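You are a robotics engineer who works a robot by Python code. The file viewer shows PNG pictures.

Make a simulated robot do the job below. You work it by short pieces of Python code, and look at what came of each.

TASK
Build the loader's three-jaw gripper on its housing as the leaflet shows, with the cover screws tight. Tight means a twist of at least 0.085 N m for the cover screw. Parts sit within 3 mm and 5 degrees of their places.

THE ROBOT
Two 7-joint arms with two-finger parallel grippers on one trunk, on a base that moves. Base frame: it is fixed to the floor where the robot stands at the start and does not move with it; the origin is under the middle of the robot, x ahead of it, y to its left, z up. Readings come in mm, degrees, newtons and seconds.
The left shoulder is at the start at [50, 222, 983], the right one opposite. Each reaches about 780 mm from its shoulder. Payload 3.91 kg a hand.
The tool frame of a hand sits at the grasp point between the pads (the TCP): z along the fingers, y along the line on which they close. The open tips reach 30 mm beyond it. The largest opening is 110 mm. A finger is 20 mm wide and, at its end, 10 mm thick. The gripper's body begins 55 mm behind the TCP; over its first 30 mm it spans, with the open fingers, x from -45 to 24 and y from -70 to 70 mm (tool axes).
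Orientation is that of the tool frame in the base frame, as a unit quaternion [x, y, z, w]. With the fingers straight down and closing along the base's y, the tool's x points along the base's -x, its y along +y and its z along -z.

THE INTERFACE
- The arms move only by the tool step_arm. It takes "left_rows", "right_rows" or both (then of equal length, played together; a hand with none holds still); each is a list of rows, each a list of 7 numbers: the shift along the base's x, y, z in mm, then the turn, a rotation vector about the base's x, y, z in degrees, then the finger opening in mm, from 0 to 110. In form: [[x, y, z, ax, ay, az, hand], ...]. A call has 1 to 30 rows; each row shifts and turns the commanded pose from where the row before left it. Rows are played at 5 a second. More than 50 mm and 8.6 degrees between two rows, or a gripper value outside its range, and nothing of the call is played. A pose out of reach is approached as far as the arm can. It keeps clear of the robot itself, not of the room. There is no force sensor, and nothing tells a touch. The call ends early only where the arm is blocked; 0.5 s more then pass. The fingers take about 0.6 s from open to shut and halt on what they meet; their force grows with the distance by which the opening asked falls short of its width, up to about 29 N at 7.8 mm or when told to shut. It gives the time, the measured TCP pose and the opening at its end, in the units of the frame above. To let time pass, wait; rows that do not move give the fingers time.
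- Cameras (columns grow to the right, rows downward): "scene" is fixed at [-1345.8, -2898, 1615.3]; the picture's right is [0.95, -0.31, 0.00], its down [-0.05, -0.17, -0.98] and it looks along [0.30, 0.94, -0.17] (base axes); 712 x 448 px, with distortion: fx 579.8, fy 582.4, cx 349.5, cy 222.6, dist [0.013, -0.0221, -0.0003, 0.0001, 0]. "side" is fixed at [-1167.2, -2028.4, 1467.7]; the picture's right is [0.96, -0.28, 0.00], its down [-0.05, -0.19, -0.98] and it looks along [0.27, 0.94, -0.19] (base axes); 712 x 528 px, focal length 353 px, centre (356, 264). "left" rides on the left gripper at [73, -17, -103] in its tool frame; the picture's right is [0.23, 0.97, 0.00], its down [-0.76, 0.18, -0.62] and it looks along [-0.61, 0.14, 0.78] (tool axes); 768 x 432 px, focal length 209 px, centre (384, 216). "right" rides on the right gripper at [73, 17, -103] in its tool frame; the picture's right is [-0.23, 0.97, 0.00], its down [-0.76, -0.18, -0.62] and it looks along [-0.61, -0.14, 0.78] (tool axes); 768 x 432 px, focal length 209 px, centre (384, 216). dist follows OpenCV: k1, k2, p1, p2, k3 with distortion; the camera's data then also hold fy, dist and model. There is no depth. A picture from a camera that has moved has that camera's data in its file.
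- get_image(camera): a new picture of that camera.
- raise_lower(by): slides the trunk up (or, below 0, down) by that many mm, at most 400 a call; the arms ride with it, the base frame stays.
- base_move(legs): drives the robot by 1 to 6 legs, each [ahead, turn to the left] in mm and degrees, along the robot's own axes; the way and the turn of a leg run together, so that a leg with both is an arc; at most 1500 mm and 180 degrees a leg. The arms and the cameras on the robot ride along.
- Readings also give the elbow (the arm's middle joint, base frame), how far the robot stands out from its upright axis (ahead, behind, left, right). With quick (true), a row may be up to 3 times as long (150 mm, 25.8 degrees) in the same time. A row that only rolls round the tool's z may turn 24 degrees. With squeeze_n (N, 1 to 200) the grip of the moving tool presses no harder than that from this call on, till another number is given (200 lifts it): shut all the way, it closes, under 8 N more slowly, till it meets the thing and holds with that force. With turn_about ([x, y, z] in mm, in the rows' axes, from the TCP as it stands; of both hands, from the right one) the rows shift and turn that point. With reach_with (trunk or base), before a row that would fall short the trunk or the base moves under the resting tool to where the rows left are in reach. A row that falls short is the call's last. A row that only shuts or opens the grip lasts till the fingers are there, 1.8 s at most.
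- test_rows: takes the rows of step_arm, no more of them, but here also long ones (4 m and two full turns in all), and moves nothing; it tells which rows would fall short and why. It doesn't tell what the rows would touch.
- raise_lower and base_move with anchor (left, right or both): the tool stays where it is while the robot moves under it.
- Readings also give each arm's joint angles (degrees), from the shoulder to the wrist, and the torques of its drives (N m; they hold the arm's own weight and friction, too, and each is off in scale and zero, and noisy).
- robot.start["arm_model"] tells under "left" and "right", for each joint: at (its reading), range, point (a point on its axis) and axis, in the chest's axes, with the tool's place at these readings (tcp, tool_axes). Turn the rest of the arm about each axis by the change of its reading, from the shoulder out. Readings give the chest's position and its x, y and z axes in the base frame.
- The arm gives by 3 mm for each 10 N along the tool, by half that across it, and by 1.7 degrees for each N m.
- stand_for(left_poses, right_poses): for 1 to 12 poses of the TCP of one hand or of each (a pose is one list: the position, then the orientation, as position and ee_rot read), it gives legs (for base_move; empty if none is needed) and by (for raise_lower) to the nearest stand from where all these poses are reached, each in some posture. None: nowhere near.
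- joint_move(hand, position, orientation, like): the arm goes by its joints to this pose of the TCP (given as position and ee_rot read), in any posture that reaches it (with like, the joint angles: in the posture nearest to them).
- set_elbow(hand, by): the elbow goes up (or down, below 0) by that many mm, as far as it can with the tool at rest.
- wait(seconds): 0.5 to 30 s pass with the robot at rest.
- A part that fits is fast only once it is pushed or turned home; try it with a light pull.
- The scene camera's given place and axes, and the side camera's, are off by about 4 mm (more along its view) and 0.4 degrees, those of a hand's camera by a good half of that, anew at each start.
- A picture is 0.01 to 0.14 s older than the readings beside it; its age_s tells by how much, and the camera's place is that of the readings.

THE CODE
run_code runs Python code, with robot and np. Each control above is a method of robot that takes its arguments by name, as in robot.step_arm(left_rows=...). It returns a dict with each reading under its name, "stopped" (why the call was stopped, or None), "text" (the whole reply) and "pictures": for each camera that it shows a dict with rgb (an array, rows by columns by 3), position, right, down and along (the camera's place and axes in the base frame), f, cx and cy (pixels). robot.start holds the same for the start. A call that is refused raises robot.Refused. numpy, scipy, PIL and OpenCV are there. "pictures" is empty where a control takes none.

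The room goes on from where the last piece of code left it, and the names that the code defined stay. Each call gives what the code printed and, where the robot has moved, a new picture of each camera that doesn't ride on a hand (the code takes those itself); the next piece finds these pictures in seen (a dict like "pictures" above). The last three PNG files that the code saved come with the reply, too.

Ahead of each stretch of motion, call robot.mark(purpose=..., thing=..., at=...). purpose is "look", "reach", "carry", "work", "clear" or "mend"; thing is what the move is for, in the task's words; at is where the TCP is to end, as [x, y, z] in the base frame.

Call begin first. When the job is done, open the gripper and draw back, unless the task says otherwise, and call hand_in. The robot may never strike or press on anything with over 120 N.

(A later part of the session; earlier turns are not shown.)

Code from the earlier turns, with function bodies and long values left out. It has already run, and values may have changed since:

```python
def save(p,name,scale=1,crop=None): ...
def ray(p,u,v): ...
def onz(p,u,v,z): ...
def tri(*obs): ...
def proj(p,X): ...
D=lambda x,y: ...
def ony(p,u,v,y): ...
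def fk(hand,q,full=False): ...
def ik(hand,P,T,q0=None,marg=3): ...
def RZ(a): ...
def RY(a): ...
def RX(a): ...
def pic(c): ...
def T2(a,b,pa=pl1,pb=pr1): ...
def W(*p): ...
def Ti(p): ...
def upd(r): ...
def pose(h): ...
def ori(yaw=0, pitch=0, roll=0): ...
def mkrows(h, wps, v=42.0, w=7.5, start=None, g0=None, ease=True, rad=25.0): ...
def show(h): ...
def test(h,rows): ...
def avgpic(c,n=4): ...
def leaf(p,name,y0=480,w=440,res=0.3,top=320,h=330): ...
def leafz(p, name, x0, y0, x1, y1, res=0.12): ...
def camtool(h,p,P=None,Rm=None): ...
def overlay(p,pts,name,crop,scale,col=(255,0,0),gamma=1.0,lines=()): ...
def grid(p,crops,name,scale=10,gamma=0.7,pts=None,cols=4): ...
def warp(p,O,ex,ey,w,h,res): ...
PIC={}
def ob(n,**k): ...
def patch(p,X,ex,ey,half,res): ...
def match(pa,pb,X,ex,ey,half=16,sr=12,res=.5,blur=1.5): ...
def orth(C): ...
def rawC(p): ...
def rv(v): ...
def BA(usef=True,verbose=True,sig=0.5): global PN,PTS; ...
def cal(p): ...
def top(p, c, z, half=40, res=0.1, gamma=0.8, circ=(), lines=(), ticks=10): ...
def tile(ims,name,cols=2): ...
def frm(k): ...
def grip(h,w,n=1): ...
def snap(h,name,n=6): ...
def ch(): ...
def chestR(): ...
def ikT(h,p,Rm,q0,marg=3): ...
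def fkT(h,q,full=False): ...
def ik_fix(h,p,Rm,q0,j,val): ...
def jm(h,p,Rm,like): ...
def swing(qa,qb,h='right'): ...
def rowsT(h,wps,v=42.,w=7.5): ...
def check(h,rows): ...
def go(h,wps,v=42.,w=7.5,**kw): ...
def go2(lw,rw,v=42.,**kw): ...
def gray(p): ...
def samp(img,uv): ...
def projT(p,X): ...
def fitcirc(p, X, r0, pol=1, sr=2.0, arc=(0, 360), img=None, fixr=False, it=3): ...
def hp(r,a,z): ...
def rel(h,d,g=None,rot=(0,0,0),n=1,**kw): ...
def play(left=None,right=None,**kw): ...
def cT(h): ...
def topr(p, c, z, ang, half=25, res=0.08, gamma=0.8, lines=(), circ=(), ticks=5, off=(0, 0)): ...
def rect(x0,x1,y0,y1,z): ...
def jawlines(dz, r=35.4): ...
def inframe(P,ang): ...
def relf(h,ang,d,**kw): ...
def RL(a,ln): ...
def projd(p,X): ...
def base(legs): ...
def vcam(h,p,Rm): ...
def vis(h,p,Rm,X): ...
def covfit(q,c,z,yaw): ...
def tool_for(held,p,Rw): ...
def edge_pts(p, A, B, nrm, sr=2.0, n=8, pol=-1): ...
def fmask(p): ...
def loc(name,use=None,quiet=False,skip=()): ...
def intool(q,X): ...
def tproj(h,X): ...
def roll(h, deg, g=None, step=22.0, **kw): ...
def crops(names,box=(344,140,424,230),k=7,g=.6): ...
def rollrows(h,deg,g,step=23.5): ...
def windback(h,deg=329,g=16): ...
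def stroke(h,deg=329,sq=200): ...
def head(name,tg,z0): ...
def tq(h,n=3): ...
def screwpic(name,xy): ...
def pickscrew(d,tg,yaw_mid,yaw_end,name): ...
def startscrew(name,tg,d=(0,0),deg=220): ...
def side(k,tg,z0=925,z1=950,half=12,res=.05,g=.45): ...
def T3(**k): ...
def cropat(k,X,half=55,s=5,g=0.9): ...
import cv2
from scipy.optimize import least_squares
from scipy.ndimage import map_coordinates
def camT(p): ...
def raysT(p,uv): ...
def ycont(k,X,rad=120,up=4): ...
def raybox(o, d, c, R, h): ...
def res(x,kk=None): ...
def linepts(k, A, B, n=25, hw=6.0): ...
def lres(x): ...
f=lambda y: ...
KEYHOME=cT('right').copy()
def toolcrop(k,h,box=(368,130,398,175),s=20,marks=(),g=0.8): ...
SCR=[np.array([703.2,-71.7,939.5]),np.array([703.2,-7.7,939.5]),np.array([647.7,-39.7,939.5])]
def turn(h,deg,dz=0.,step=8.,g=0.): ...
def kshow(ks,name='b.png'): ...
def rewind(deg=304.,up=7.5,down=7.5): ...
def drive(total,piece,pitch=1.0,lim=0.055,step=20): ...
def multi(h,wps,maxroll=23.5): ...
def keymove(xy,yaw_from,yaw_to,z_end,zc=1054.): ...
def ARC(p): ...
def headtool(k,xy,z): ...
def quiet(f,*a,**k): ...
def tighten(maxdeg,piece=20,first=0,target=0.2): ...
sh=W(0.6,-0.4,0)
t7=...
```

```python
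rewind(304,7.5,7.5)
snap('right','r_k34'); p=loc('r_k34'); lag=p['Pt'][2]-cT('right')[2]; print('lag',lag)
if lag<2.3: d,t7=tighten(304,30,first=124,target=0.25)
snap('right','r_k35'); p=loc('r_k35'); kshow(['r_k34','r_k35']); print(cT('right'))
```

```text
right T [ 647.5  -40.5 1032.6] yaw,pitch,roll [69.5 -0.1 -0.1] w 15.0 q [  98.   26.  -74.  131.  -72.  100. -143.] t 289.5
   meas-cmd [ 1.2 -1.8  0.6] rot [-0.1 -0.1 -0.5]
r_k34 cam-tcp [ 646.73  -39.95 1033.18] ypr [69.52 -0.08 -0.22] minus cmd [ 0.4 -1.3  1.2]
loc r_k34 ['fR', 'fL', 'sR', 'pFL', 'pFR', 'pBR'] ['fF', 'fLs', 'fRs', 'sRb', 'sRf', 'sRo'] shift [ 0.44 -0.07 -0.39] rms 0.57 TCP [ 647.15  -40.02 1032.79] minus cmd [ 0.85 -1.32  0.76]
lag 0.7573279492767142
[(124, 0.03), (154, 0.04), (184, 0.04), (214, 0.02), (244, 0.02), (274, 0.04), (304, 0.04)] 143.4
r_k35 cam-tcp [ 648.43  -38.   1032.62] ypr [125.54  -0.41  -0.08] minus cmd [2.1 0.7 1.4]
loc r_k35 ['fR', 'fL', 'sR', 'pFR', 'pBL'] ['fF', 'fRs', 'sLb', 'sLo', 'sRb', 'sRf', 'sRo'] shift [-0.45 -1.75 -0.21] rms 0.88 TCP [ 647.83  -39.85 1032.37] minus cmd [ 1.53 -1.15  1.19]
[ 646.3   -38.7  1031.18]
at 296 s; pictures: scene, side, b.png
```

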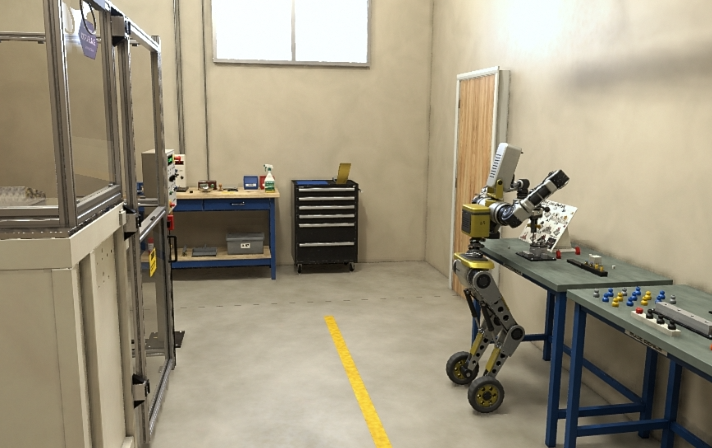

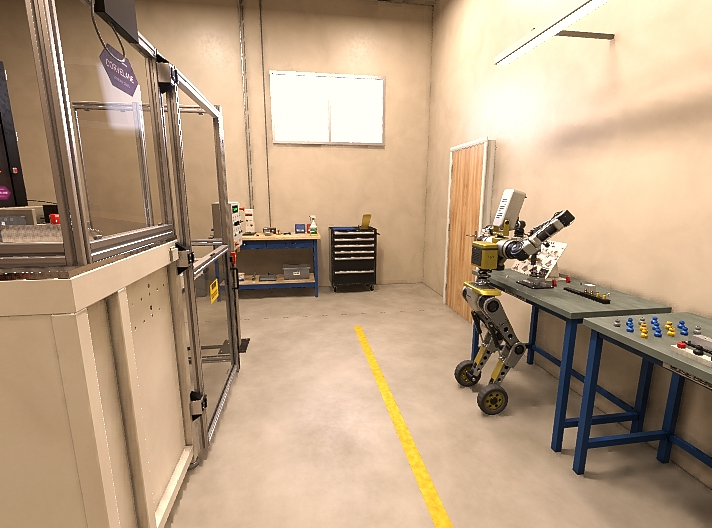

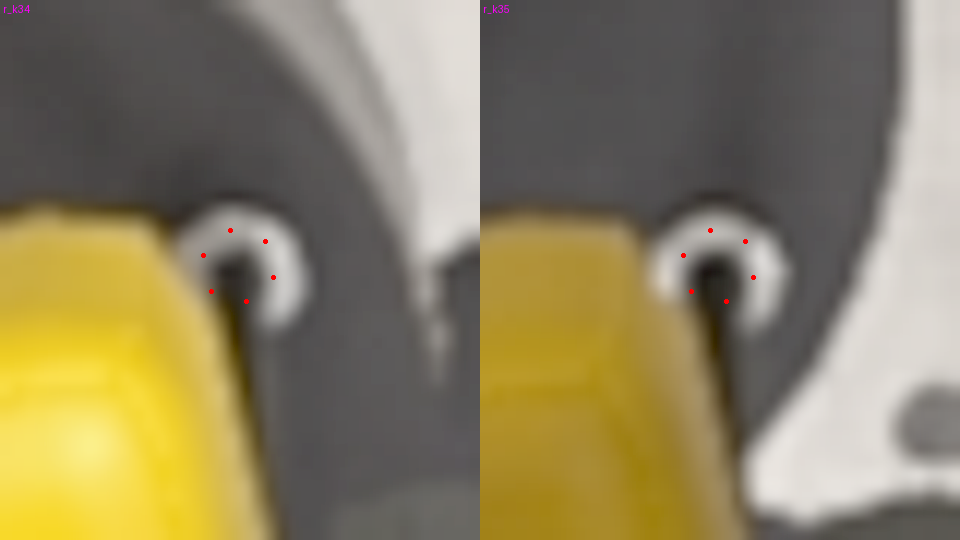

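```python
rewind(244,7.5,7.5)
snap('right','r_k36'); p=loc('r_k36'); lag=p['Pt'][2]-cT('right')[2]; print('lag',lag)
if lag<2.3: d,t7=tighten(244,22,target=0.25)
snap('right','r_k37'); p=loc('r_k37'); kshow(['r_k36','r_k37']); print(cT('right')); _=tq('right',2)
```

```text
right T [ 647.2  -41.  1031.9] yaw,pitch,roll [ 9.3 -0.   0. ] w 15.0 q [103.  28. -78. 130. -70.  96. -84.] t 299.7
   meas-cmd [ 0.9 -2.3  0.7] rot [-0.   0.  -0.7]
r_k36 cam-tcp [ 647.23  -39.96 1033.32] ypr [ 9.28 -0.07  0.01] minus cmd [ 0.9 -1.3  2.1]
loc r_k36 ['fR', 'fL', 'sR', 'sL', 'pFL', 'pFR', 'pBL'] ['fF', 'fLs', 'fRs', 'sLb', 'sLf', 'sLo', 'sRb', 'sRf', 'sRo'] shift [ 0.01  0.34 -1.16] rms 0.5 TCP [ 647.23  -39.55 1032.16] minus cmd [ 0.93 -0.85  0.97]
lag 0.9724162174907178
[(22, -0.01), (44, 0.05), (66, 0.11), (71, 0.17), (76, 0.23), (81, 0.18), (86, 0.31)] -2.8
r_k37 cam-tcp [ 645.86  -39.81 1032.16] ypr [-75.56   0.13   0.08] minus cmd [-0.4 -1.1  1.2]
loc r_k37 ['fL', 'sL', 'pFL', 'pBL'] ['fF', 'fLs', 'sLb', 'sLf', 'sLo'] shift [ 1.96  1.05 -0.49] rms 0.67 TCP [ 647.94  -38.71 1031.63] minus cmd [ 1.64 -0.01  0.68]
[ 646.3   -38.7  1030.94]
torques [ 7.39 -0.05  3.02 -1.54 -0.07 -0.19  0.23] j7 [0.25 0.21]
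at 305 s; pictures: scene, side, b.png
```

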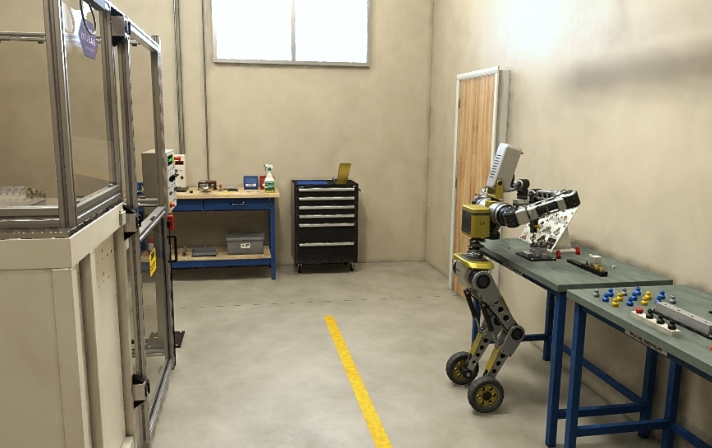

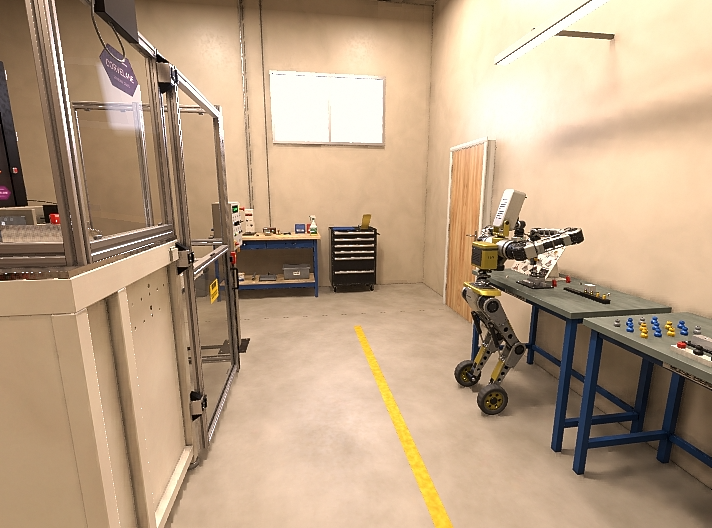

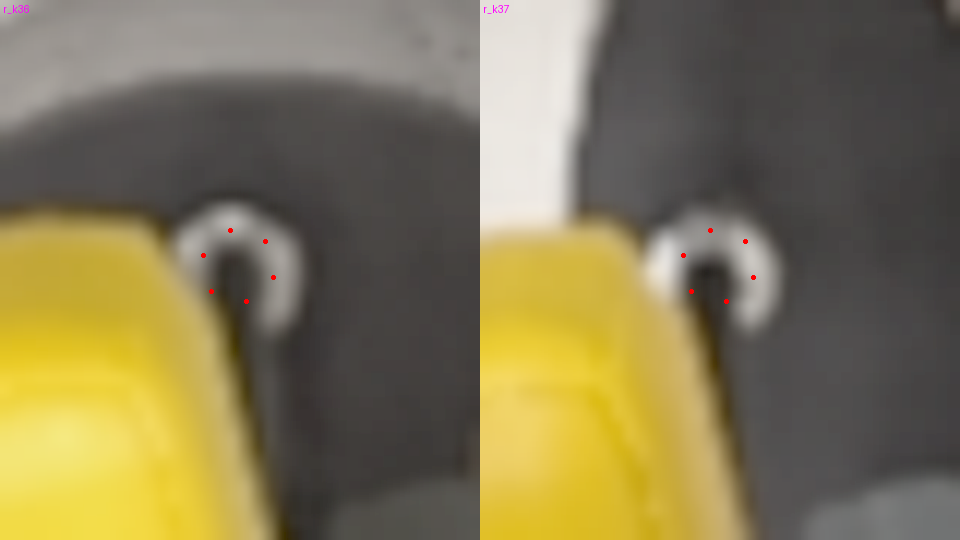

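```python
play(right=[[0,0,0,0,0,4.,0.],[0,0,8.,0,0,0,0.]])
robot.mark(purpose="carry",thing="hex key",at=list(W(*KEYHOME)))
go('right',[(np.array([648,-40,1058.]),ori(-74),0.),(np.array([760,-125,1058.]),ori(-84),0.),(np.array([905,-233,1025.]),ori(-90),0.),(np.array([913.4,-238.8,1009.]),ori(-90),0.)])
snap('right','r_k38'); p=cal('r_k38')
c=fitcirc(p,np.array([913.3,-239.5,904.5]),3.3,pol=1,sr=1.5,arc=(10,170))
print(c, np.array(p['Rt']).T@(W(*c[0])-p['Pt']))
kshow(['r_k4','r_k38']); save(PIC['r_k38'],'a.png',2)
```

```text
right T [ 647.3  -39.5 1036.9] yaw,pitch,roll [-72.5  -0.1  -0.4] w 15.0 q [113.  29. -86. 130. -65.  88.  -6.] t 306.0
   meas-cmd [ 1.  -0.8 -2. ] rot [-0.   0.4 -0.5]
right T [ 914.2 -240.6 1008.1] yaw,pitch,roll [-90.5   0.2   0. ] w 15.0 q [102.  42. -95.  77. -82.  95. -55.] t 308.5
   meas-cmd [ 0.8 -1.8 -0.9] rot [-0.2 -0.  -0.5]
r_k38 cam-tcp [ 911.78 -240.54 1008.35] ypr [-90.53   0.19   0.04] minus cmd [-1.6 -1.7 -0.7]
(array([ 911.63, -240.42,  904.5 ]), np.float64(3.6894978825676894), 1.0, 83.90211306875563) [  0.47  -0.23 103.85]
at 308 s; pictures: scene, side, b.png, a.png
```

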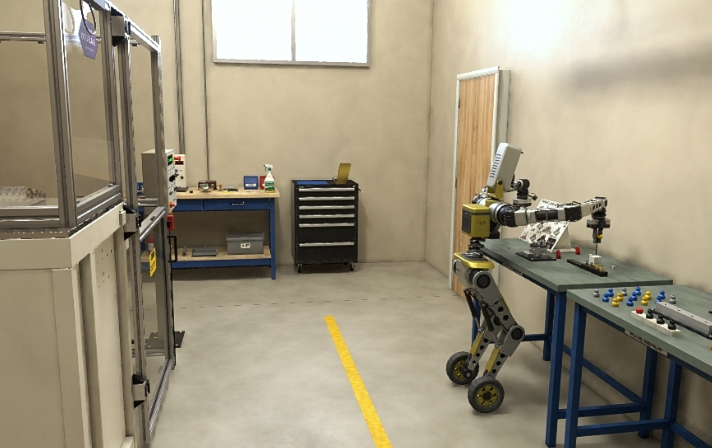

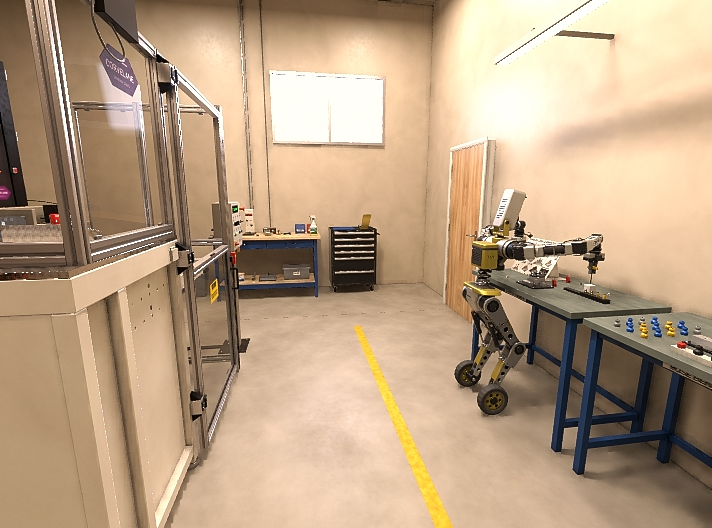

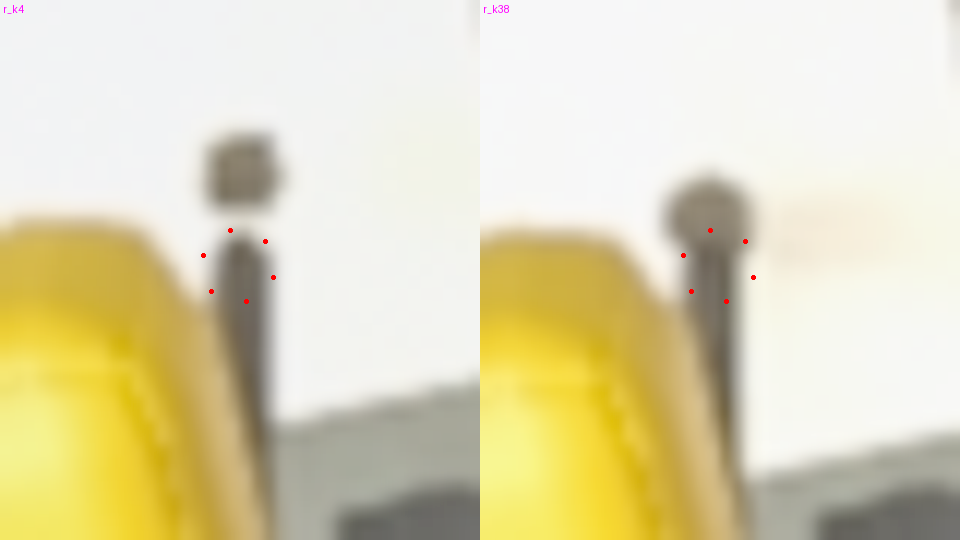

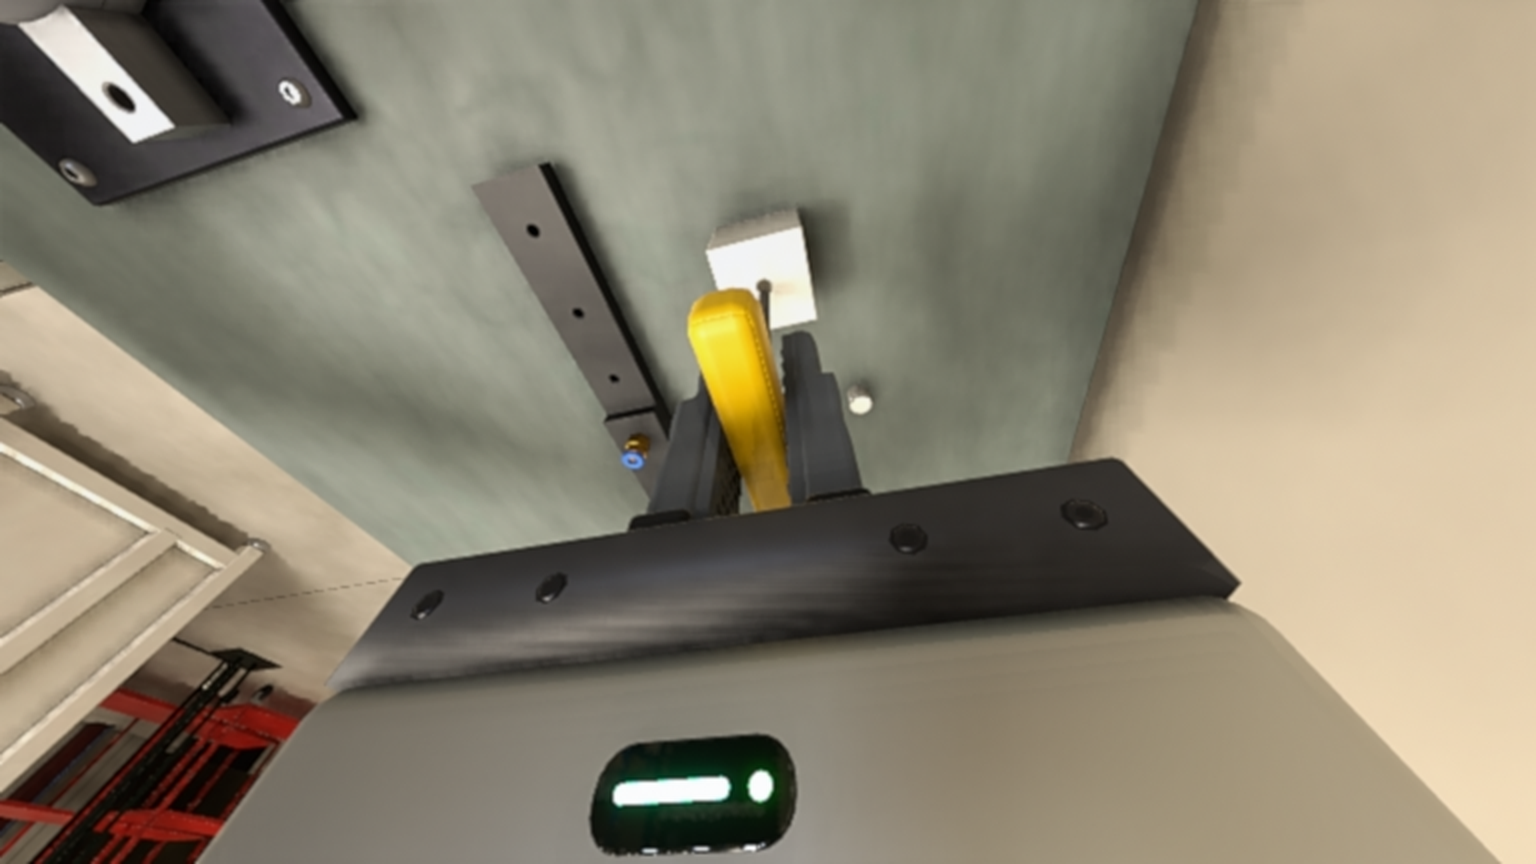

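```python
go('right',[(np.array([913.5,-237.9,1005.]),None,0.),(np.array([913.5,-237.9,996.]),None,0.)],v=5)
snap('right','r_k39'); p=cal('r_k39'); lag=p['Pt'][2]-cT('right')[2]; print(lag)
if lag<2.0:
    go('right',[(np.array([913.5,-238.2,966.]),None,0.)],v=12)
    go('right',[(np.array([913.5,-238.2,961.5]),None,0.)],v=5)
    snap('right','r_k40')
kshow(['r_k38','r_k39'])
```

```text
right T [ 915.1 -239.6  993.8] yaw,pitch,roll [-90.5   0.2   0.2] w 15.0 q [101.  42. -96.  78. -83.  94. -54.] t 309.6
   meas-cmd [ 1.6 -1.7 -2.2] rot [-0.2 -0.2 -0.5]
r_k39 cam-tcp [ 914.83 -240.02  994.4 ] ypr [-90.61   0.18   0.15] minus cmd [ 1.3 -2.1 -1.6]
-1.5969228089222725
right T [ 914.  -239.2  964.6] yaw,pitch,roll [-90.5   0.2   0. ] w 15.0 q [ 98.  43. -96.  79. -84.  90. -54.] t 310.7
   meas-cmd [ 0.5 -1.  -1.4] rot [-0.2 -0.  -0.5]
right T [ 915.2 -239.6  960.4] yaw,pitch,roll [-90.5   0.2   0.2] w 15.0 q [ 98.  43. -97.  79. -84.  90. -54.] t 311.2
   meas-cmd [ 1.7 -1.4 -1.1] rot [-0.2 -0.2 -0.5]
r_k40 cam-tcp [ 913.24 -237.96  961.43] ypr [-90.59   0.11   0.07] minus cmd [-0.3  0.2 -0.1]
at 311 s; pictures: scene, side, b.png
```

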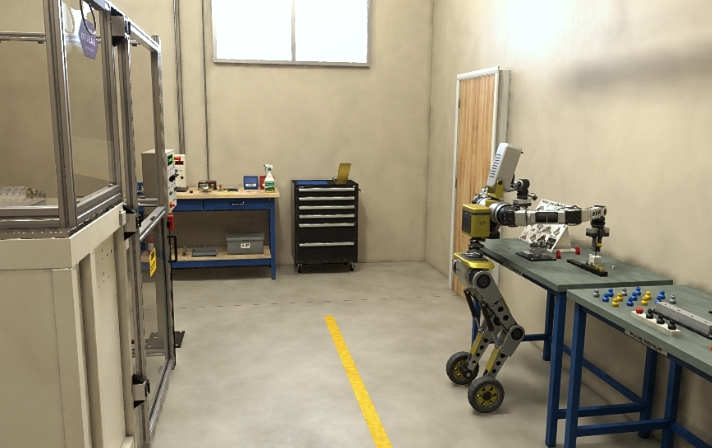

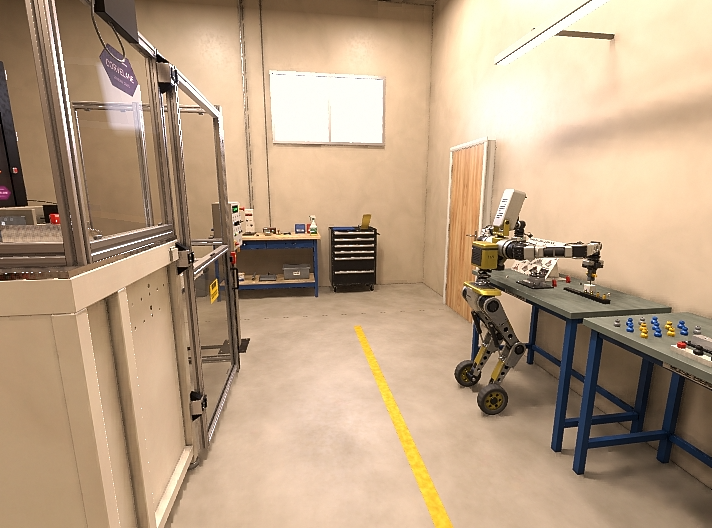

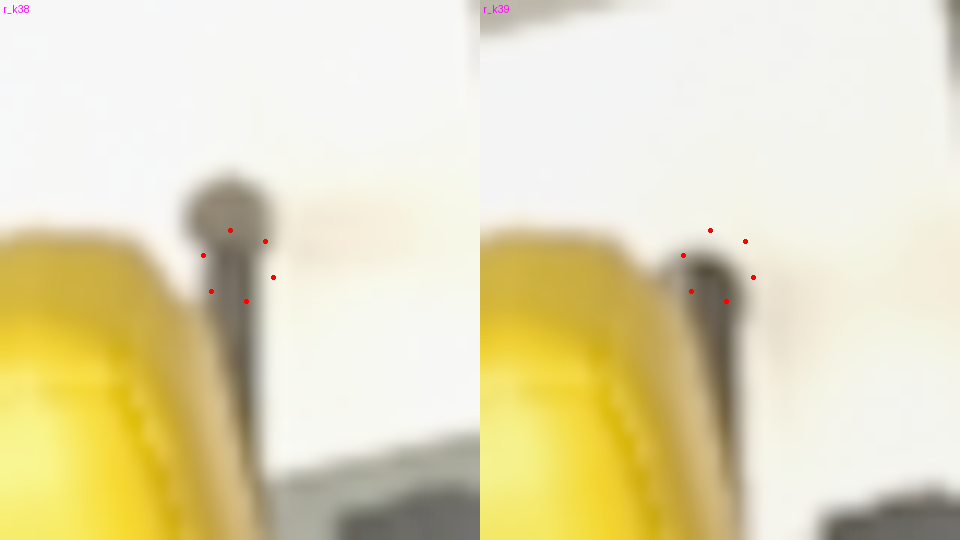

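```python
def views(X,maxd=420,col='red'):
    out=[]
    for k in PIC:
        try: p=cal(k)
        except Exception: continue
        uv=np.array(projT(p,np.array(X,float))).ravel()
        o,M=camT(p); zc=(np.array(X)-o)@M[2]
        if zc>0 and 10<uv[0]<758 and 10<uv[1]<422 and zc<maxd:
            px=PIC[k]['rgb'][int(uv[1])-3:int(uv[1])+4,int(uv[0])-3:int(uv[0])+4].reshape(-1,3).astype(float)
            ok={'red':(px[:,0]>1.8*px[:,1]+10).mean(),'white':(px.min(1)>170).mean(),'any':1}[col]
            if ok>0.3:
                d=o-np.array(X); out.append((k,round(zc),round(np.degrees(np.arctan2(d[1],d[0]))),round(np.degrees(np.arctan2(d[2],np.hypot(*d[:2]))))))
    return out
print(views([795,-92,885])); print(views([958,-8,885])); print(views([1060,390,885],maxd=1200))
```

```text
[('l_s1', 261, 175, 50), ('l_s2', 231, 174, 45), ('l_s3', 231, 174, 44), ('l_b3', 253, 175, 49), ('l_b4', 229, 175, 44), ('l_b5', 229, 175, 44), ('r_jA4', 264, 134, 41), ('r_jA5', 261, 134, 41), ('l_jB5', 197, -161, 48), ('l_jB6', 196, -161, 48), ('r_s5', 206, -160, 56), ('r_s6', 193, -160, 54), ('r_s7', 193, -160, 54), ('r_t1', 195, -161, 53), ('r_t3', 165, -150, 60), ('r_t4', 165, -150, 60), ('r_u2', 258, 150, 46), ('r_u3a', 246, 150, 43), ('r_k1', 192, -31, 61), ('r_k8', 202, 118, 73), ('r_k10', 272, -170, 59), ('r_k12', 271, -170, 59), ('r_k15', 240, 167, 61), ('r_k16', 237, 167, 60), ('r_k19', 234, 168, 60), ('r_k21', 233, 168, 60), ('r_k23', 232, 168, 60), ('r_k25', 240, 166, 59), ('r_k26', 293, 152, 53), ('r_k27', 262, -177, 54), ('r_k28', 261, -178, 53), ('r_k320', 261, -178, 53), ('r_k321', 260, -178, 52), ('r_k34', 260, -178, 52), ('r_k37', 270, 140, 51)]
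[('la', 251, 149, 37), ('r_jA4', 244, 168, 30), ('r_jA5', 241, 168, 30), ('r_jA6', 229, 168, 28), ('r_jA7', 230, 168, 28), ('r_jA8', 231, 168, 28), ('l_jB4', 289, -157, 30), ('l_jB5', 277, -157, 27), ('l_jB6', 275, -157, 27), ('l_jB7', 277, -156, 27), ('r_park', 216, -136, 35), ('r_s5', 294, -156, 32), ('r_s6', 281, -156, 30), ('r_s7', 281, -156, 30), ('r_s9', 210, -152, 32), ('r_t1', 288, -156, 29), ('r_t2', 209, -152, 31), ('r_t3', 210, -152, 32), ('r_t4', 209, -152, 32), ('r_k9', 258, -151, 41), ('r_k11', 259, -151, 41), ('r_k13', 255, -151, 41), ('r_k14', 237, -151, 45), ('r_k15', 347, -170, 40), ('r_k16', 344, -170, 39), ('r_k18', 193, -164, 45), ('r_k19', 339, -170, 39), ('r_k20', 191, -164, 45), ('r_k21', 338, -170, 39), ('r_k22', 192, -164, 45), ('r_k23', 337, -170, 39), ('r_k24', 205, -164, 44), ('r_k25', 349, -171, 38), ('r_k27', 360, -165, 35), ('r_k28', 359, -165, 35), ('r_k310', 181, -161, 39), ('r_k320', 361, -165, 34), ('r_k311', 181, -161, 39), ('r_k321', 360, -166, 34), ('r_k33', 179, -161, 39), ('r_k34', 360, -166, 34), ('r_k35', 180, -161, 39), ('r_k37', 221, 172, 38)]
[('r_c1', 383, -89, 18)]
at 311 s; pictures: none, as the robot has not moved
```

```python
K1=['l_s2','r_jA5','r_t3','r_u3a','r_k1','r_k8','r_k9','r_k37']
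tile([cropat(k,[795,-92,885],half=40,s=6,g=0.7) for k in K1],'a.png',4)
K2=['la','r_jA7','r_park','r_t3','r_k9','r_k20','r_k33','r_k37']
tile([cropat(k,[958,-8,885],half=48,s=5,g=0.7) for k in K2],'b.png',4)
save(PIC['la'],'c.png',2)
```

```text
at 311 s; pictures: a.png, b.png, c.png
```

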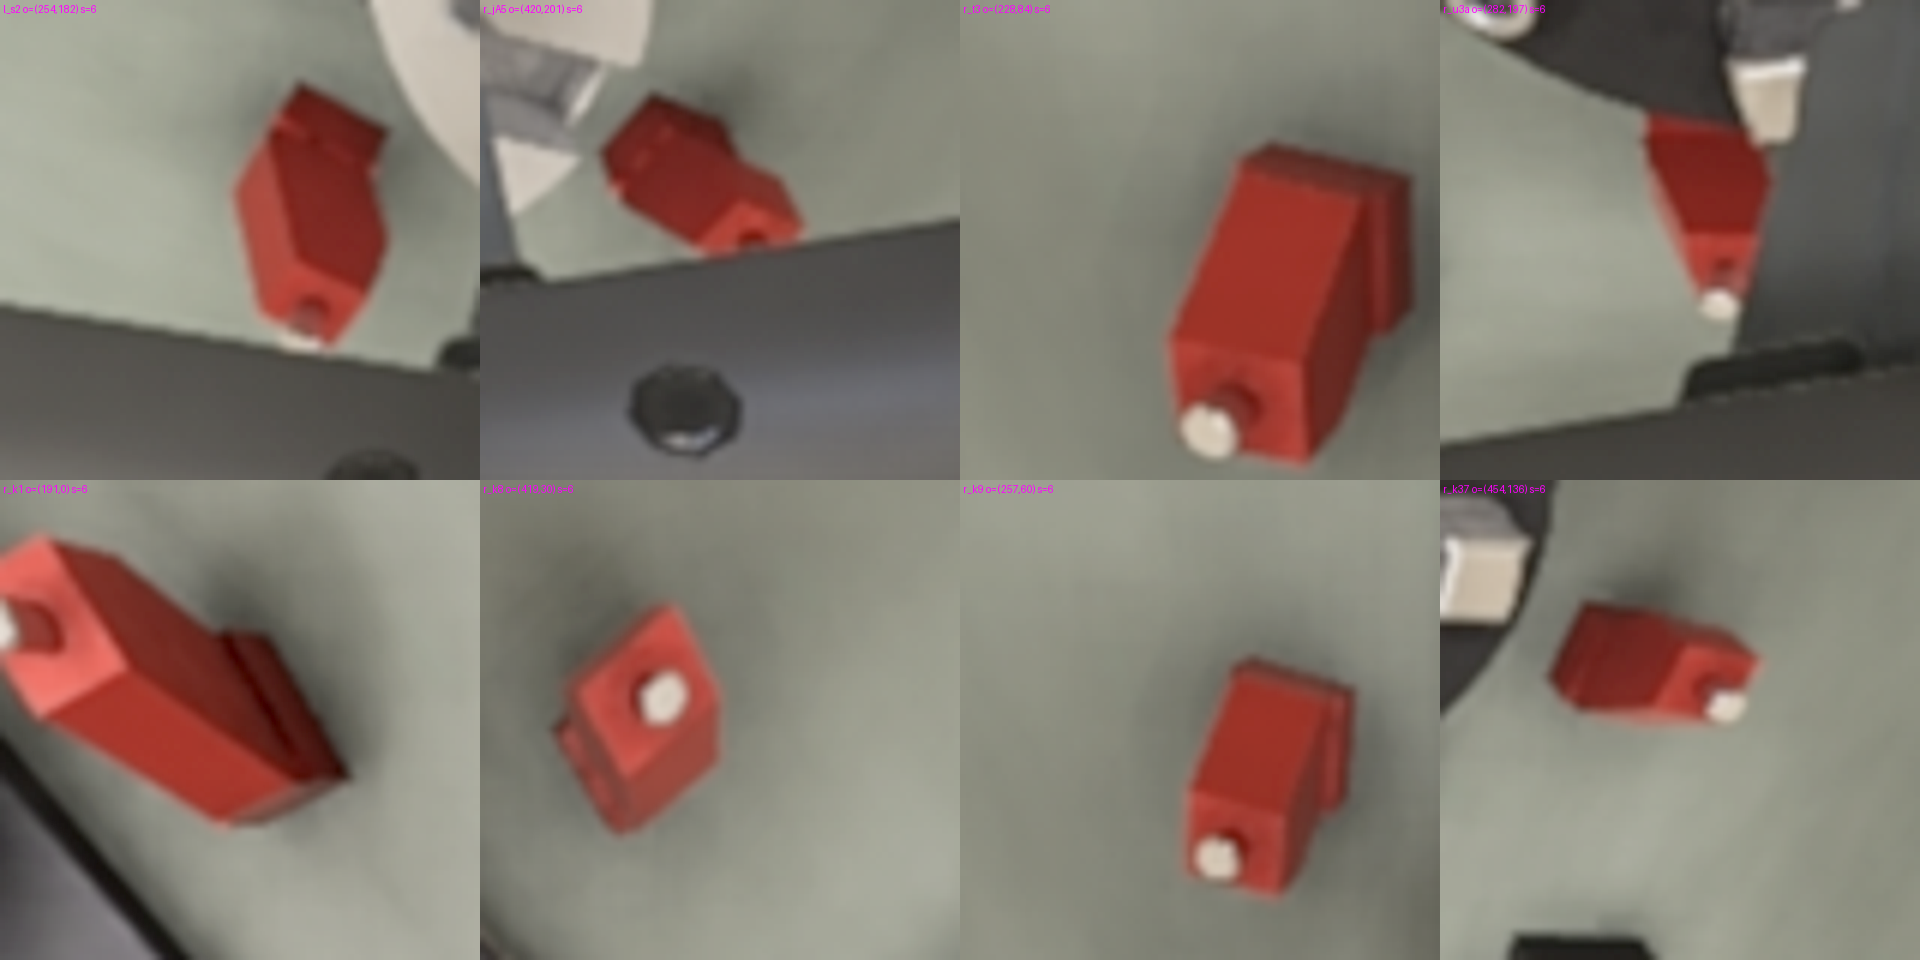

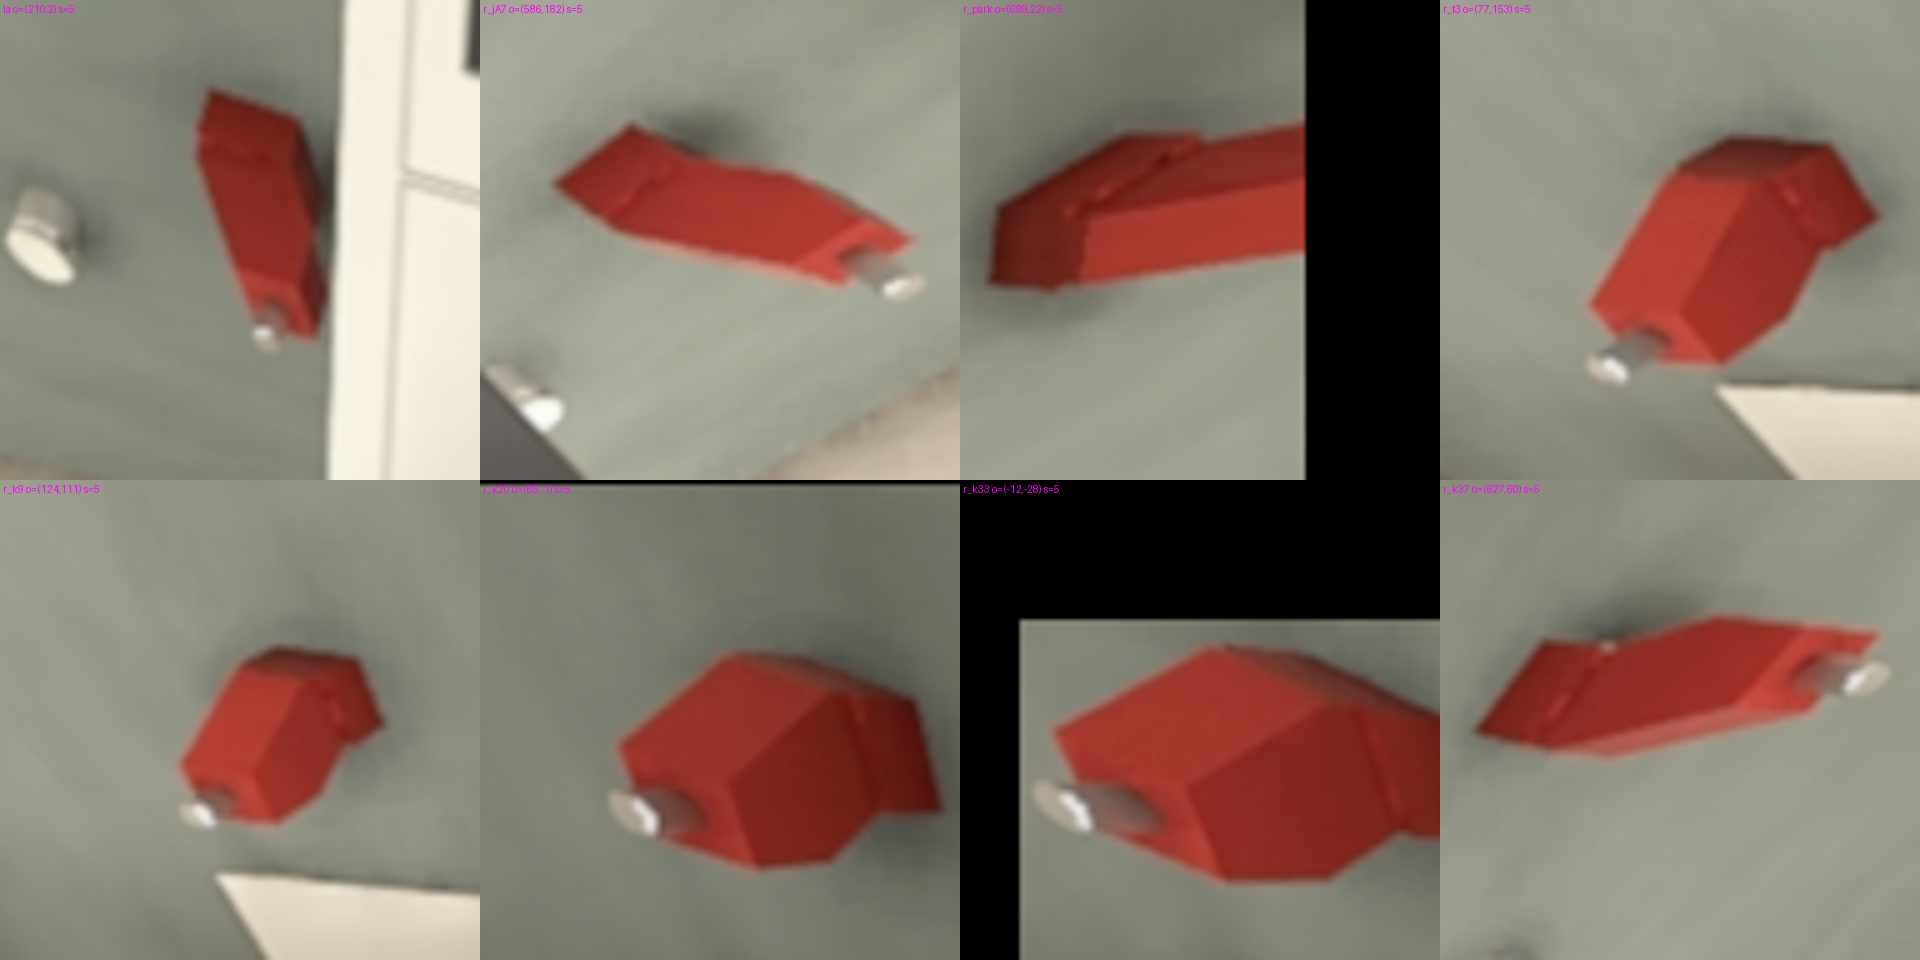

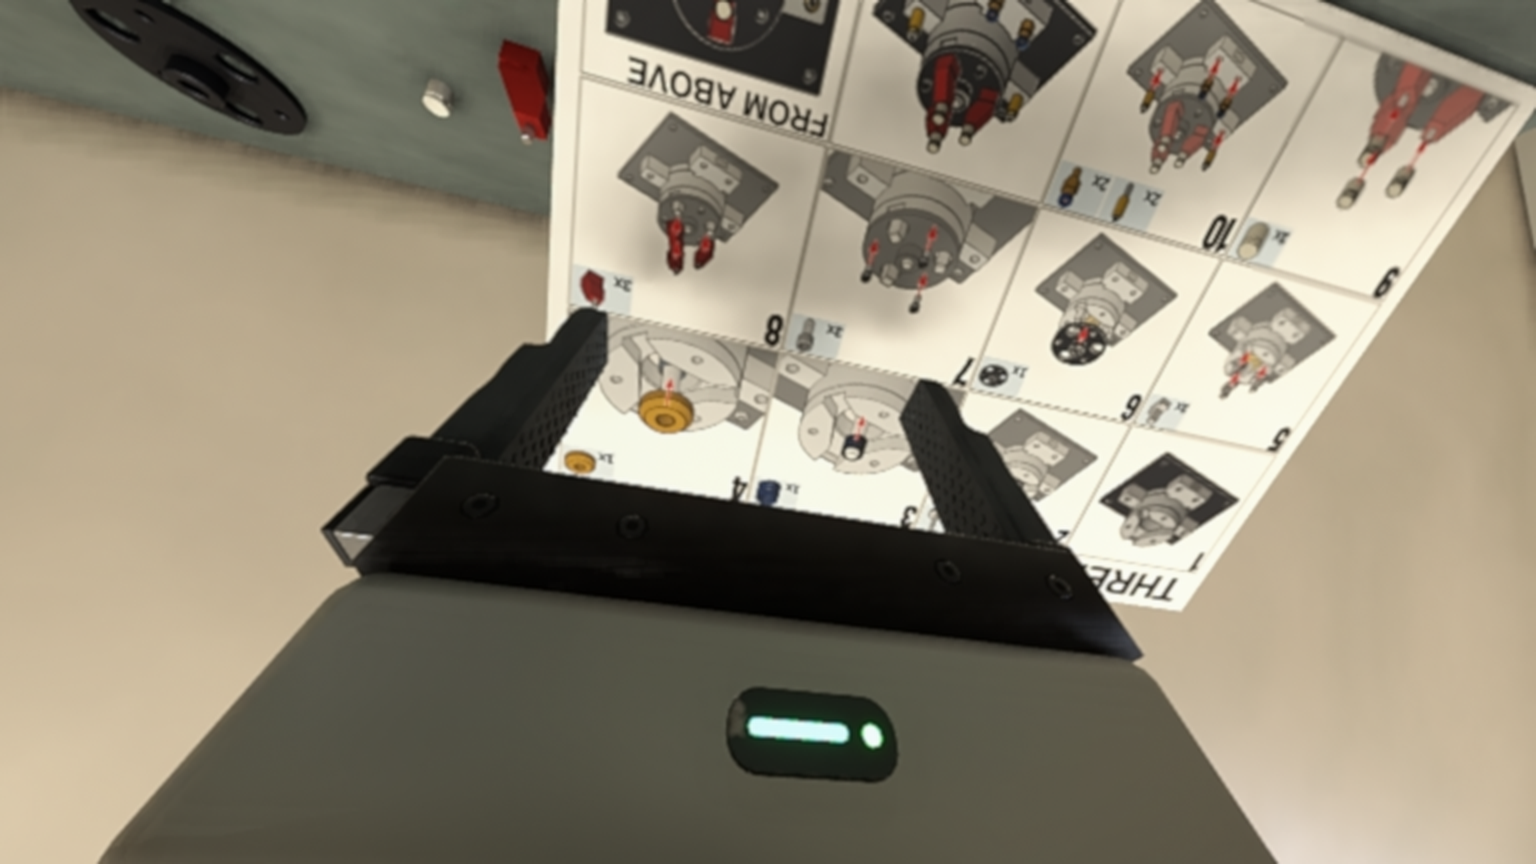

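```python
def best(k):
    try:
        p=loc(k,quiet=True)
        if np.linalg.norm(np.array(p['position'])-np.array(cal(k)['position']))<4: return p
    except Exception as e: pass
    return cal(k)
BP={}
def bp(k):
    if k not in BP: BP[k]=quiet(best,k)
    return BP[k]
def triT(obs):
    A=np.zeros((3,3));b=np.zeros(3);R=[]
    for k,uv in obs.items():
        o,d=raysT(bp(k),np.array(uv,float)); d=d[0]; M=np.eye(3)-np.outer(d,d); A+=M; b+=M@o; R.append((M,o))
    X=np.linalg.solve(A,b); return X,[round(float(np.linalg.norm(M@(X-o))),2) for M,o in R]
O1={'l_s2':(254,182,0,0),'r_jA5':(420,201,480,0),'r_t3':(228,84,960,0),'r_k1':(191,0,0,480),'r_k8':(419,20,480,480),'r_k9':(257,60,960,480),'r_k37':(454,136,1440,480)}
def c1(**k): return triT({n:((u-O1[n][2])/6+O1[n][0]-.5,(v-O1[n][3])/6+O1[n][1]-.5) for n,(u,v) in k.items()})
print('pin',c1(r_t3=(1210,432),r_k8=(664,698),r_k9=(1218,858),r_k37=(1727,707)))
def onzT(k,uv,z):
    o,d=raysT(bp(k),np.array(uv,float)); d=d[0]; return o+d*(z-o[2])/d[2]
def c1z(n,u,v,z): return np.round(onzT(n,((u-O1[n][2])/6+O1[n][0]-.5,(v-O1[n][3])/6+O1[n][1]-.5),z),1)
for z in (900,903,906):
    print(z,[c1z('r_t3',*q,z) for q in [(1170,338),(1305,358),(1310,465)]])
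    print(z,[c1z('r_k8',*q,z) for q in [(672,602),(720,695),(628,770),(570,695)]])
print('base',[c1z('r_t3',*q,857.6) for q in [(1272,143),(1413,177),(1413,310)]],[c1z('l_s2',*q,857.6) for q in [(303,83),(388,132)]],[c1z('r_k1',*q,857.6) for q in [(268,635),(350,777),(275,820)]])
```

```text
pin (array([790.53, -74.9 , 904.43]), [0.44, 3.85, 1.22, 3.23])
900 [array([794.9, -84.7, 900. ]), array([778.5, -83.3, 900. ]), array([781.1, -68.7, 900. ])]
900 [array([800.5, -64.6, 900. ]), array([798.5, -78.3, 900. ]), array([784. , -75.1, 900. ]), array([784.2, -61.7, 900. ])]
903 [array([793.2, -85.8, 903. ]), array([777.2, -84.4, 903. ]), array([779.7, -70.1, 903. ])]
903 [array([800. , -64.1, 903. ]), array([798. , -77.6, 903. ]), array([783.7, -74.5, 903. ]), array([783.9, -61.2, 903. ])]
906 [array([791.6, -86.9, 906. ]), array([775.8, -85.5, 906. ]), array([778.3, -71.5, 906. ])]
906 [array([799.4, -63.6, 906. ]), array([797.5, -76.9, 906. ]), array([783.4, -73.9, 906. ]), array([783.6, -60.8, 906. ])]
base [array([795.1, -99. , 857.6]), array([775.4, -95.7, 857.6]), array([778.7, -76.3, 857.6])] [array([775.4, -95.1, 857.6]), array([779. , -77.4, 857.6])] [array([795.5, -78.4, 857.6]), array([792.4, -97.3, 857.6]), array([775.8, -95.2, 857.6])]
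at 311 s; pictures: none, as the robot has not moved
```

```python
for i,k in enumerate(K1):
    uv=np.array(projT(cal(k),np.array([795,-92,885.]))).ravel(); O1[k]=(int(uv[0])-40,int(uv[1])-40,480*(i%4),480*(i//4))
print(O1)
print('pin',c1(r_t3=(1210,432),r_k8=(664,698),r_k9=(1218,858),r_k37=(1727,707)))
for z in (900,903,906):
    print(z,[c1z('r_t3',*q,z) for q in [(1170,338),(1305,358),(1310,465)]])
    print(z,[c1z('r_k8',*q,z) for q in [(672,602),(720,695),(628,770),(570,695)]])
def rcont(k,X,rad=70,up=4,thr=None):
    rgb=PIC[k]['rgb'].astype(np.float32)
    uv=np.array(projT(bp(k),np.array(X,float))).ravel()
    u0,v0=max(0,int(uv[0])-rad),max(0,int(uv[1])-rad)
    c=rgb[v0:int(uv[1])+rad,u0:int(uv[0])+rad]
    c=cv2.resize(c,None,fx=up,fy=up,interpolation=cv2.INTER_CUBIC)
    y=(c[...,0]-c[...,1])/(c[...,0]+c[...,1]+10)
    m=(y>0.2).astype(np.uint8)
    n,lab,st,ce=cv2.connectedComponentsWithStats(m)
    if n<2: return np.zeros((0,2))
    l=1+np.argmax(st[1:,4])
    cs,_=cv2.findContours((lab==l).astype(np.uint8),cv2.RETR_EXTERNAL,cv2.CHAIN_APPROX_NONE)
    q=max(cs,key=len)[:,0,:].astype(float)
    # keep the points whose outside is bench green
    qs=np.c_[np.convolve(np.r_[q[-4:,0],q[:,0],q[:4,0]],np.ones(9)/9,'valid'),np.convolve(np.r_[q[-4:,1],q[:,1],q[:4,1]],np.ones(9)/9,'valid')]
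    t=np.roll(qs,-3,0)-np.roll(qs,3,0); t/=np.linalg.norm(t,axis=1)[:,None]+1e-9
    nn=np.c_[-t[:,1],t[:,0]]
    a=q+nn*8; 
    if map_coordinates(m.astype(float),[a[:,1],a[:,0]],order=0).mean()>0.5: nn=-nn; a=q+nn*8
    col=np.stack([map_coordinates(c[...,i],[a[:,1],a[:,0]],order=1) for i in range(3)],1)
    ok=(col[:,1]>70)&(col[:,1]>=col[:,0]-12)&(col[:,1]<200)
    # refine on the green channel (half way between inside and outside)
    ss=np.linspace(-8,8,33); out=[]
    for P,N in zip(qs[ok][::3],nn[ok][::3]):
        g=map_coordinates(c[...,1],[P[1]+ss*N[1],P[0]+ss*N[0]],order=1)
        mid=(g[:3].mean()+g[-3:].mean())/2
        j=np.where((g[:-1]<mid)&(g[1:]>=mid))[0]
        if len(j)==0 or g[-3:].mean()-g[:3].mean()<20: continue
        j=j[np.argmin(abs(j-16))]; s_=ss[j]+(mid-g[j])/(g[j+1]-g[j])*0.5
        out.append(P+N*s_)
    out=np.array(out).reshape(-1,2)
    return (out+0.5)/up-0.5+[u0,v0]
def proj(p,X):
    o,M=camT(p); Y=(np.atleast_2d(X)-o)@M.T
    return np.c_[p['f']*Y[:,0]/Y[:,2]+p['cx'],p['f']*Y[:,1]/Y[:,2]+p['cy']]
def sdpoly(P,poly):
    h=cv2.convexHull(poly.astype(np.float32),returnPoints=False).ravel(); H=poly[h]
    A=H;B=np.roll(H,-1,0);E=B-A
    t=np.clip(((P[:,None]-A[None])*E[None]).sum(2)/((E*E).sum(1)+1e-12),0,1)
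    D=np.linalg.norm(P[:,None]-(A[None]+t[...,None]*E[None]),axis=2).min(1)
    cr=E[None,:,0]*(P[:,None,1]-A[None,:,1])-E[None,:,1]*(P[:,None,0]-A[None,:,0])
    ins=(cr>=0).all(1)|(cr<=0).all(1)
    return np.where(ins,-D,D)
def fbodies(sh):
    bu,bv,hb,w=sh[:4]; pr=np.array(sh[4:]).reshape(-1,2)
    box=np.array([[a*bu,b*bv,z] for a in(-1,1) for b in(-1,1) for z in(0,hb)])
    pri=np.array([[u,b*w,z] for u,z in pr for b in(-1,1)])
    return box,pri
def place(B,pose):
    c,s_=np.cos(np.radians(pose[2])),np.sin(np.radians(pose[2]))
    z0=pose[3] if len(pose)>3 else 857.6
    return np.c_[pose[0]+c*B[:,0]-s_*B[:,1],pose[1]+s_*B[:,0]+c*B[:,1],z0+B[:,2]]
```

```text
{'l_s2': (254, 183, 0, 0), 'r_jA5': (420, 201, 480, 0), 'r_t3': (228, 84, 960, 0), 'r_k1': (191, 0, 0, 480), 'r_k8': (419, 30, 480, 480), 'r_k9': (257, 60, 960, 480), 'r_k37': (454, 136, 1440, 480), 'r_u3a': (282, 197, 1440, 0)}
pin (array([787.97, -76.47, 908.15]), [0.79, 0.53, 0.51, 0.53])
900 [array([794.9, -84.7, 900. ]), array([778.5, -83.3, 900. ]), array([781.1, -68.7, 900. ])]
900 [array([796.3, -69.9, 900. ]), array([794.2, -84.1, 900. ]), array([779.2, -81.1, 900. ]), array([779.5, -67.1, 900. ])]
903 [array([793.2, -85.8, 903. ]), array([777.2, -84.4, 903. ]), array([779.7, -70.1, 903. ])]
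903 [array([795.9, -69.4, 903. ]), array([793.7, -83.4, 903. ]), array([778.9, -80.4, 903. ]), array([779.3, -66.6, 903. ])]
906 [array([791.6, -86.9, 906. ]), array([775.8, -85.5, 906. ]), array([778.3, -71.5, 906. ])]
906 [array([795.4, -68.8, 906. ]), array([793.3, -82.6, 906. ]), array([778.7, -79.7, 906. ]), array([779. , -66.1, 906. ])]
at 311 s; pictures: none, as the robot has not moved
```

```python
V1=['l_s2','l_b4','r_jA5','r_t3','r_t1','r_k1','r_k8','r_k9','r_k37','r_k14','r_k26','r_k18','r_k33']
V2=['la','r_jA7','r_park','r_t3','r_k9','r_k20','r_k33','r_k37','r_k14','l_jB6']
RC={}
for k in V1: RC[(1,k)]=rcont(k,[787,-82,880],rad=55)
for k in V2: RC[(2,k)]=rcont(k,[958,-8,880],rad=65)
print({k:len(v) for k,v in RC.items()})
RC={k:v for k,v in RC.items() if len(v)>20}
keys=list(RC)
def fres(x,keys=keys,shift=True):
    sh=x[6:22]; box,pri=fbodies(sh); out=[]
    for i,(j,k) in enumerate(keys):
        pose=x[:3] if j==1 else x[3:6]; p=bp(k); P=RC[(j,k)]+(x[22+2*i:24+2*i] if shift else 0)
        d=np.minimum(sdpoly(P,proj(p,place(box,pose))),sdpoly(P,proj(p,place(pri,pose))))
        out.append(d)
    if shift: out.append(x[22:]*1.5)
    return np.concatenate(out)
sh0=[10,10,12,8, -8,12, -7,18, 4,40.5, 18,40.5, 18,30, 8,12]
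bestc=None
for a2 in (60,90,120,150,180):
    x0=np.r_[787,-87.6,81,958,-8,a2,sh0,np.zeros(2*len(keys))]
    f=lambda y:fres(np.r_[x0[:3],y,x0[6:]])
    s=least_squares(f,x0[3:6],loss='soft_l1',f_scale=1.); print(a2,np.round(s.x,1),round(s.cost))
    if bestc is None or s.cost<bestc[0]: bestc=(s.cost,s.x)
x0[3:6]=bestc[1]
s=least_squares(fres,x0,loss='cauchy',f_scale=0.4,max_nfev=60)
FX=s.x; print(np.round(FX[:22],2)); print(np.round(FX[22:],1)); print(np.percentile(abs(s.fun),[50,80,95]))
```

```text
{(1, 'l_s2'): 0, (1, 'l_b4'): 0, (1, 'r_jA5'): 46, (1, 'r_t3'): 0, (1, 'r_t1'): 0, (1, 'r_k1'): 1, (1, 'r_k8'): 0, (1, 'r_k9'): 0, (1, 'r_k37'): 34, (1, 'r_k14'): 0, (1, 'r_k26'): 0, (1, 'r_k18'): 45, (1, 'r_k33'): 63, (2, 'la'): 0, (2, 'r_jA7'): 6, (2, 'r_park'): 0, (2, 'r_t3'): 0, (2, 'r_k9'): 0, (2, 'r_k20'): 48, (2, 'r_k33'): 0, (2, 'r_k37'): 0, (2, 'r_k14'): 0, (2, 'l_jB6'): 0}
60 [1091.5  228.7   38.5] 241
90 [1091.2  228.4   38.5] 241
120 [1091.8  228.9   38.5] 241
150 [1090.   227.4   38.5] 242
180 [1091.7  228.8   38.5] 241
[ 785.8   -86.95   81.1  1091.96  229.91   33.46    9.55   10.02   11.86    7.35  -11.72   10.79   -8.41   18.7     2.17   38.31   18.46   39.79
   18.37   28.28    2.21   17.58]
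[ 1.6 -2.1  0.1  0.3 -0.1  0.   0.3 -1.5 -0.   0. ]
[0.1  0.26 2.25]
at 311 s; pictures: none, as the robot has not moved
```

```python
k='r_t3'; uv=np.array(projT(bp(k),np.array([787,-82,880.]))).ravel(); print(uv, np.array(projT(cal(k),np.array([787,-82,880.]))).ravel(), PIC[k]['rgb'].dtype, PIC[k]['rgb'][int(uv[1]),int(uv[0])-30:int(uv[0])+30:4])
print(bp(k).keys(), bp(k)['position'], cal(k)['position'])
print(proj(bp(k),np.array([787,-82,880.])))
```

```text
[273.21 -53.5 ] [273.21 -53.5 ] uint8 [[139 126  98]
 [139 125  98]
 [138 125  98]
 [138 125  98]
 [138 125  98]
 [137 125  97]
 [137 124  98]
 [137 124  98]
 [136 124  98]
 [136 124  98]
 [135 123  97]
 [135 123  97]
 [134 123  96]
 [132 121  95]
 [129 119  93]]
dict_keys(['position', 'right', 'down', 'along', 'f', 'cx', 'cy', 'age_s', 'rgb', 'hand', 'tcp', 'w', 'cmd', 'Rt', 'Pt']) [ 682.51 -233.72 1060.09] [ 682.51 -233.72 1060.09]
[[283.82 135.88]]
at 311 s; pictures: none, as the robot has not moved
```

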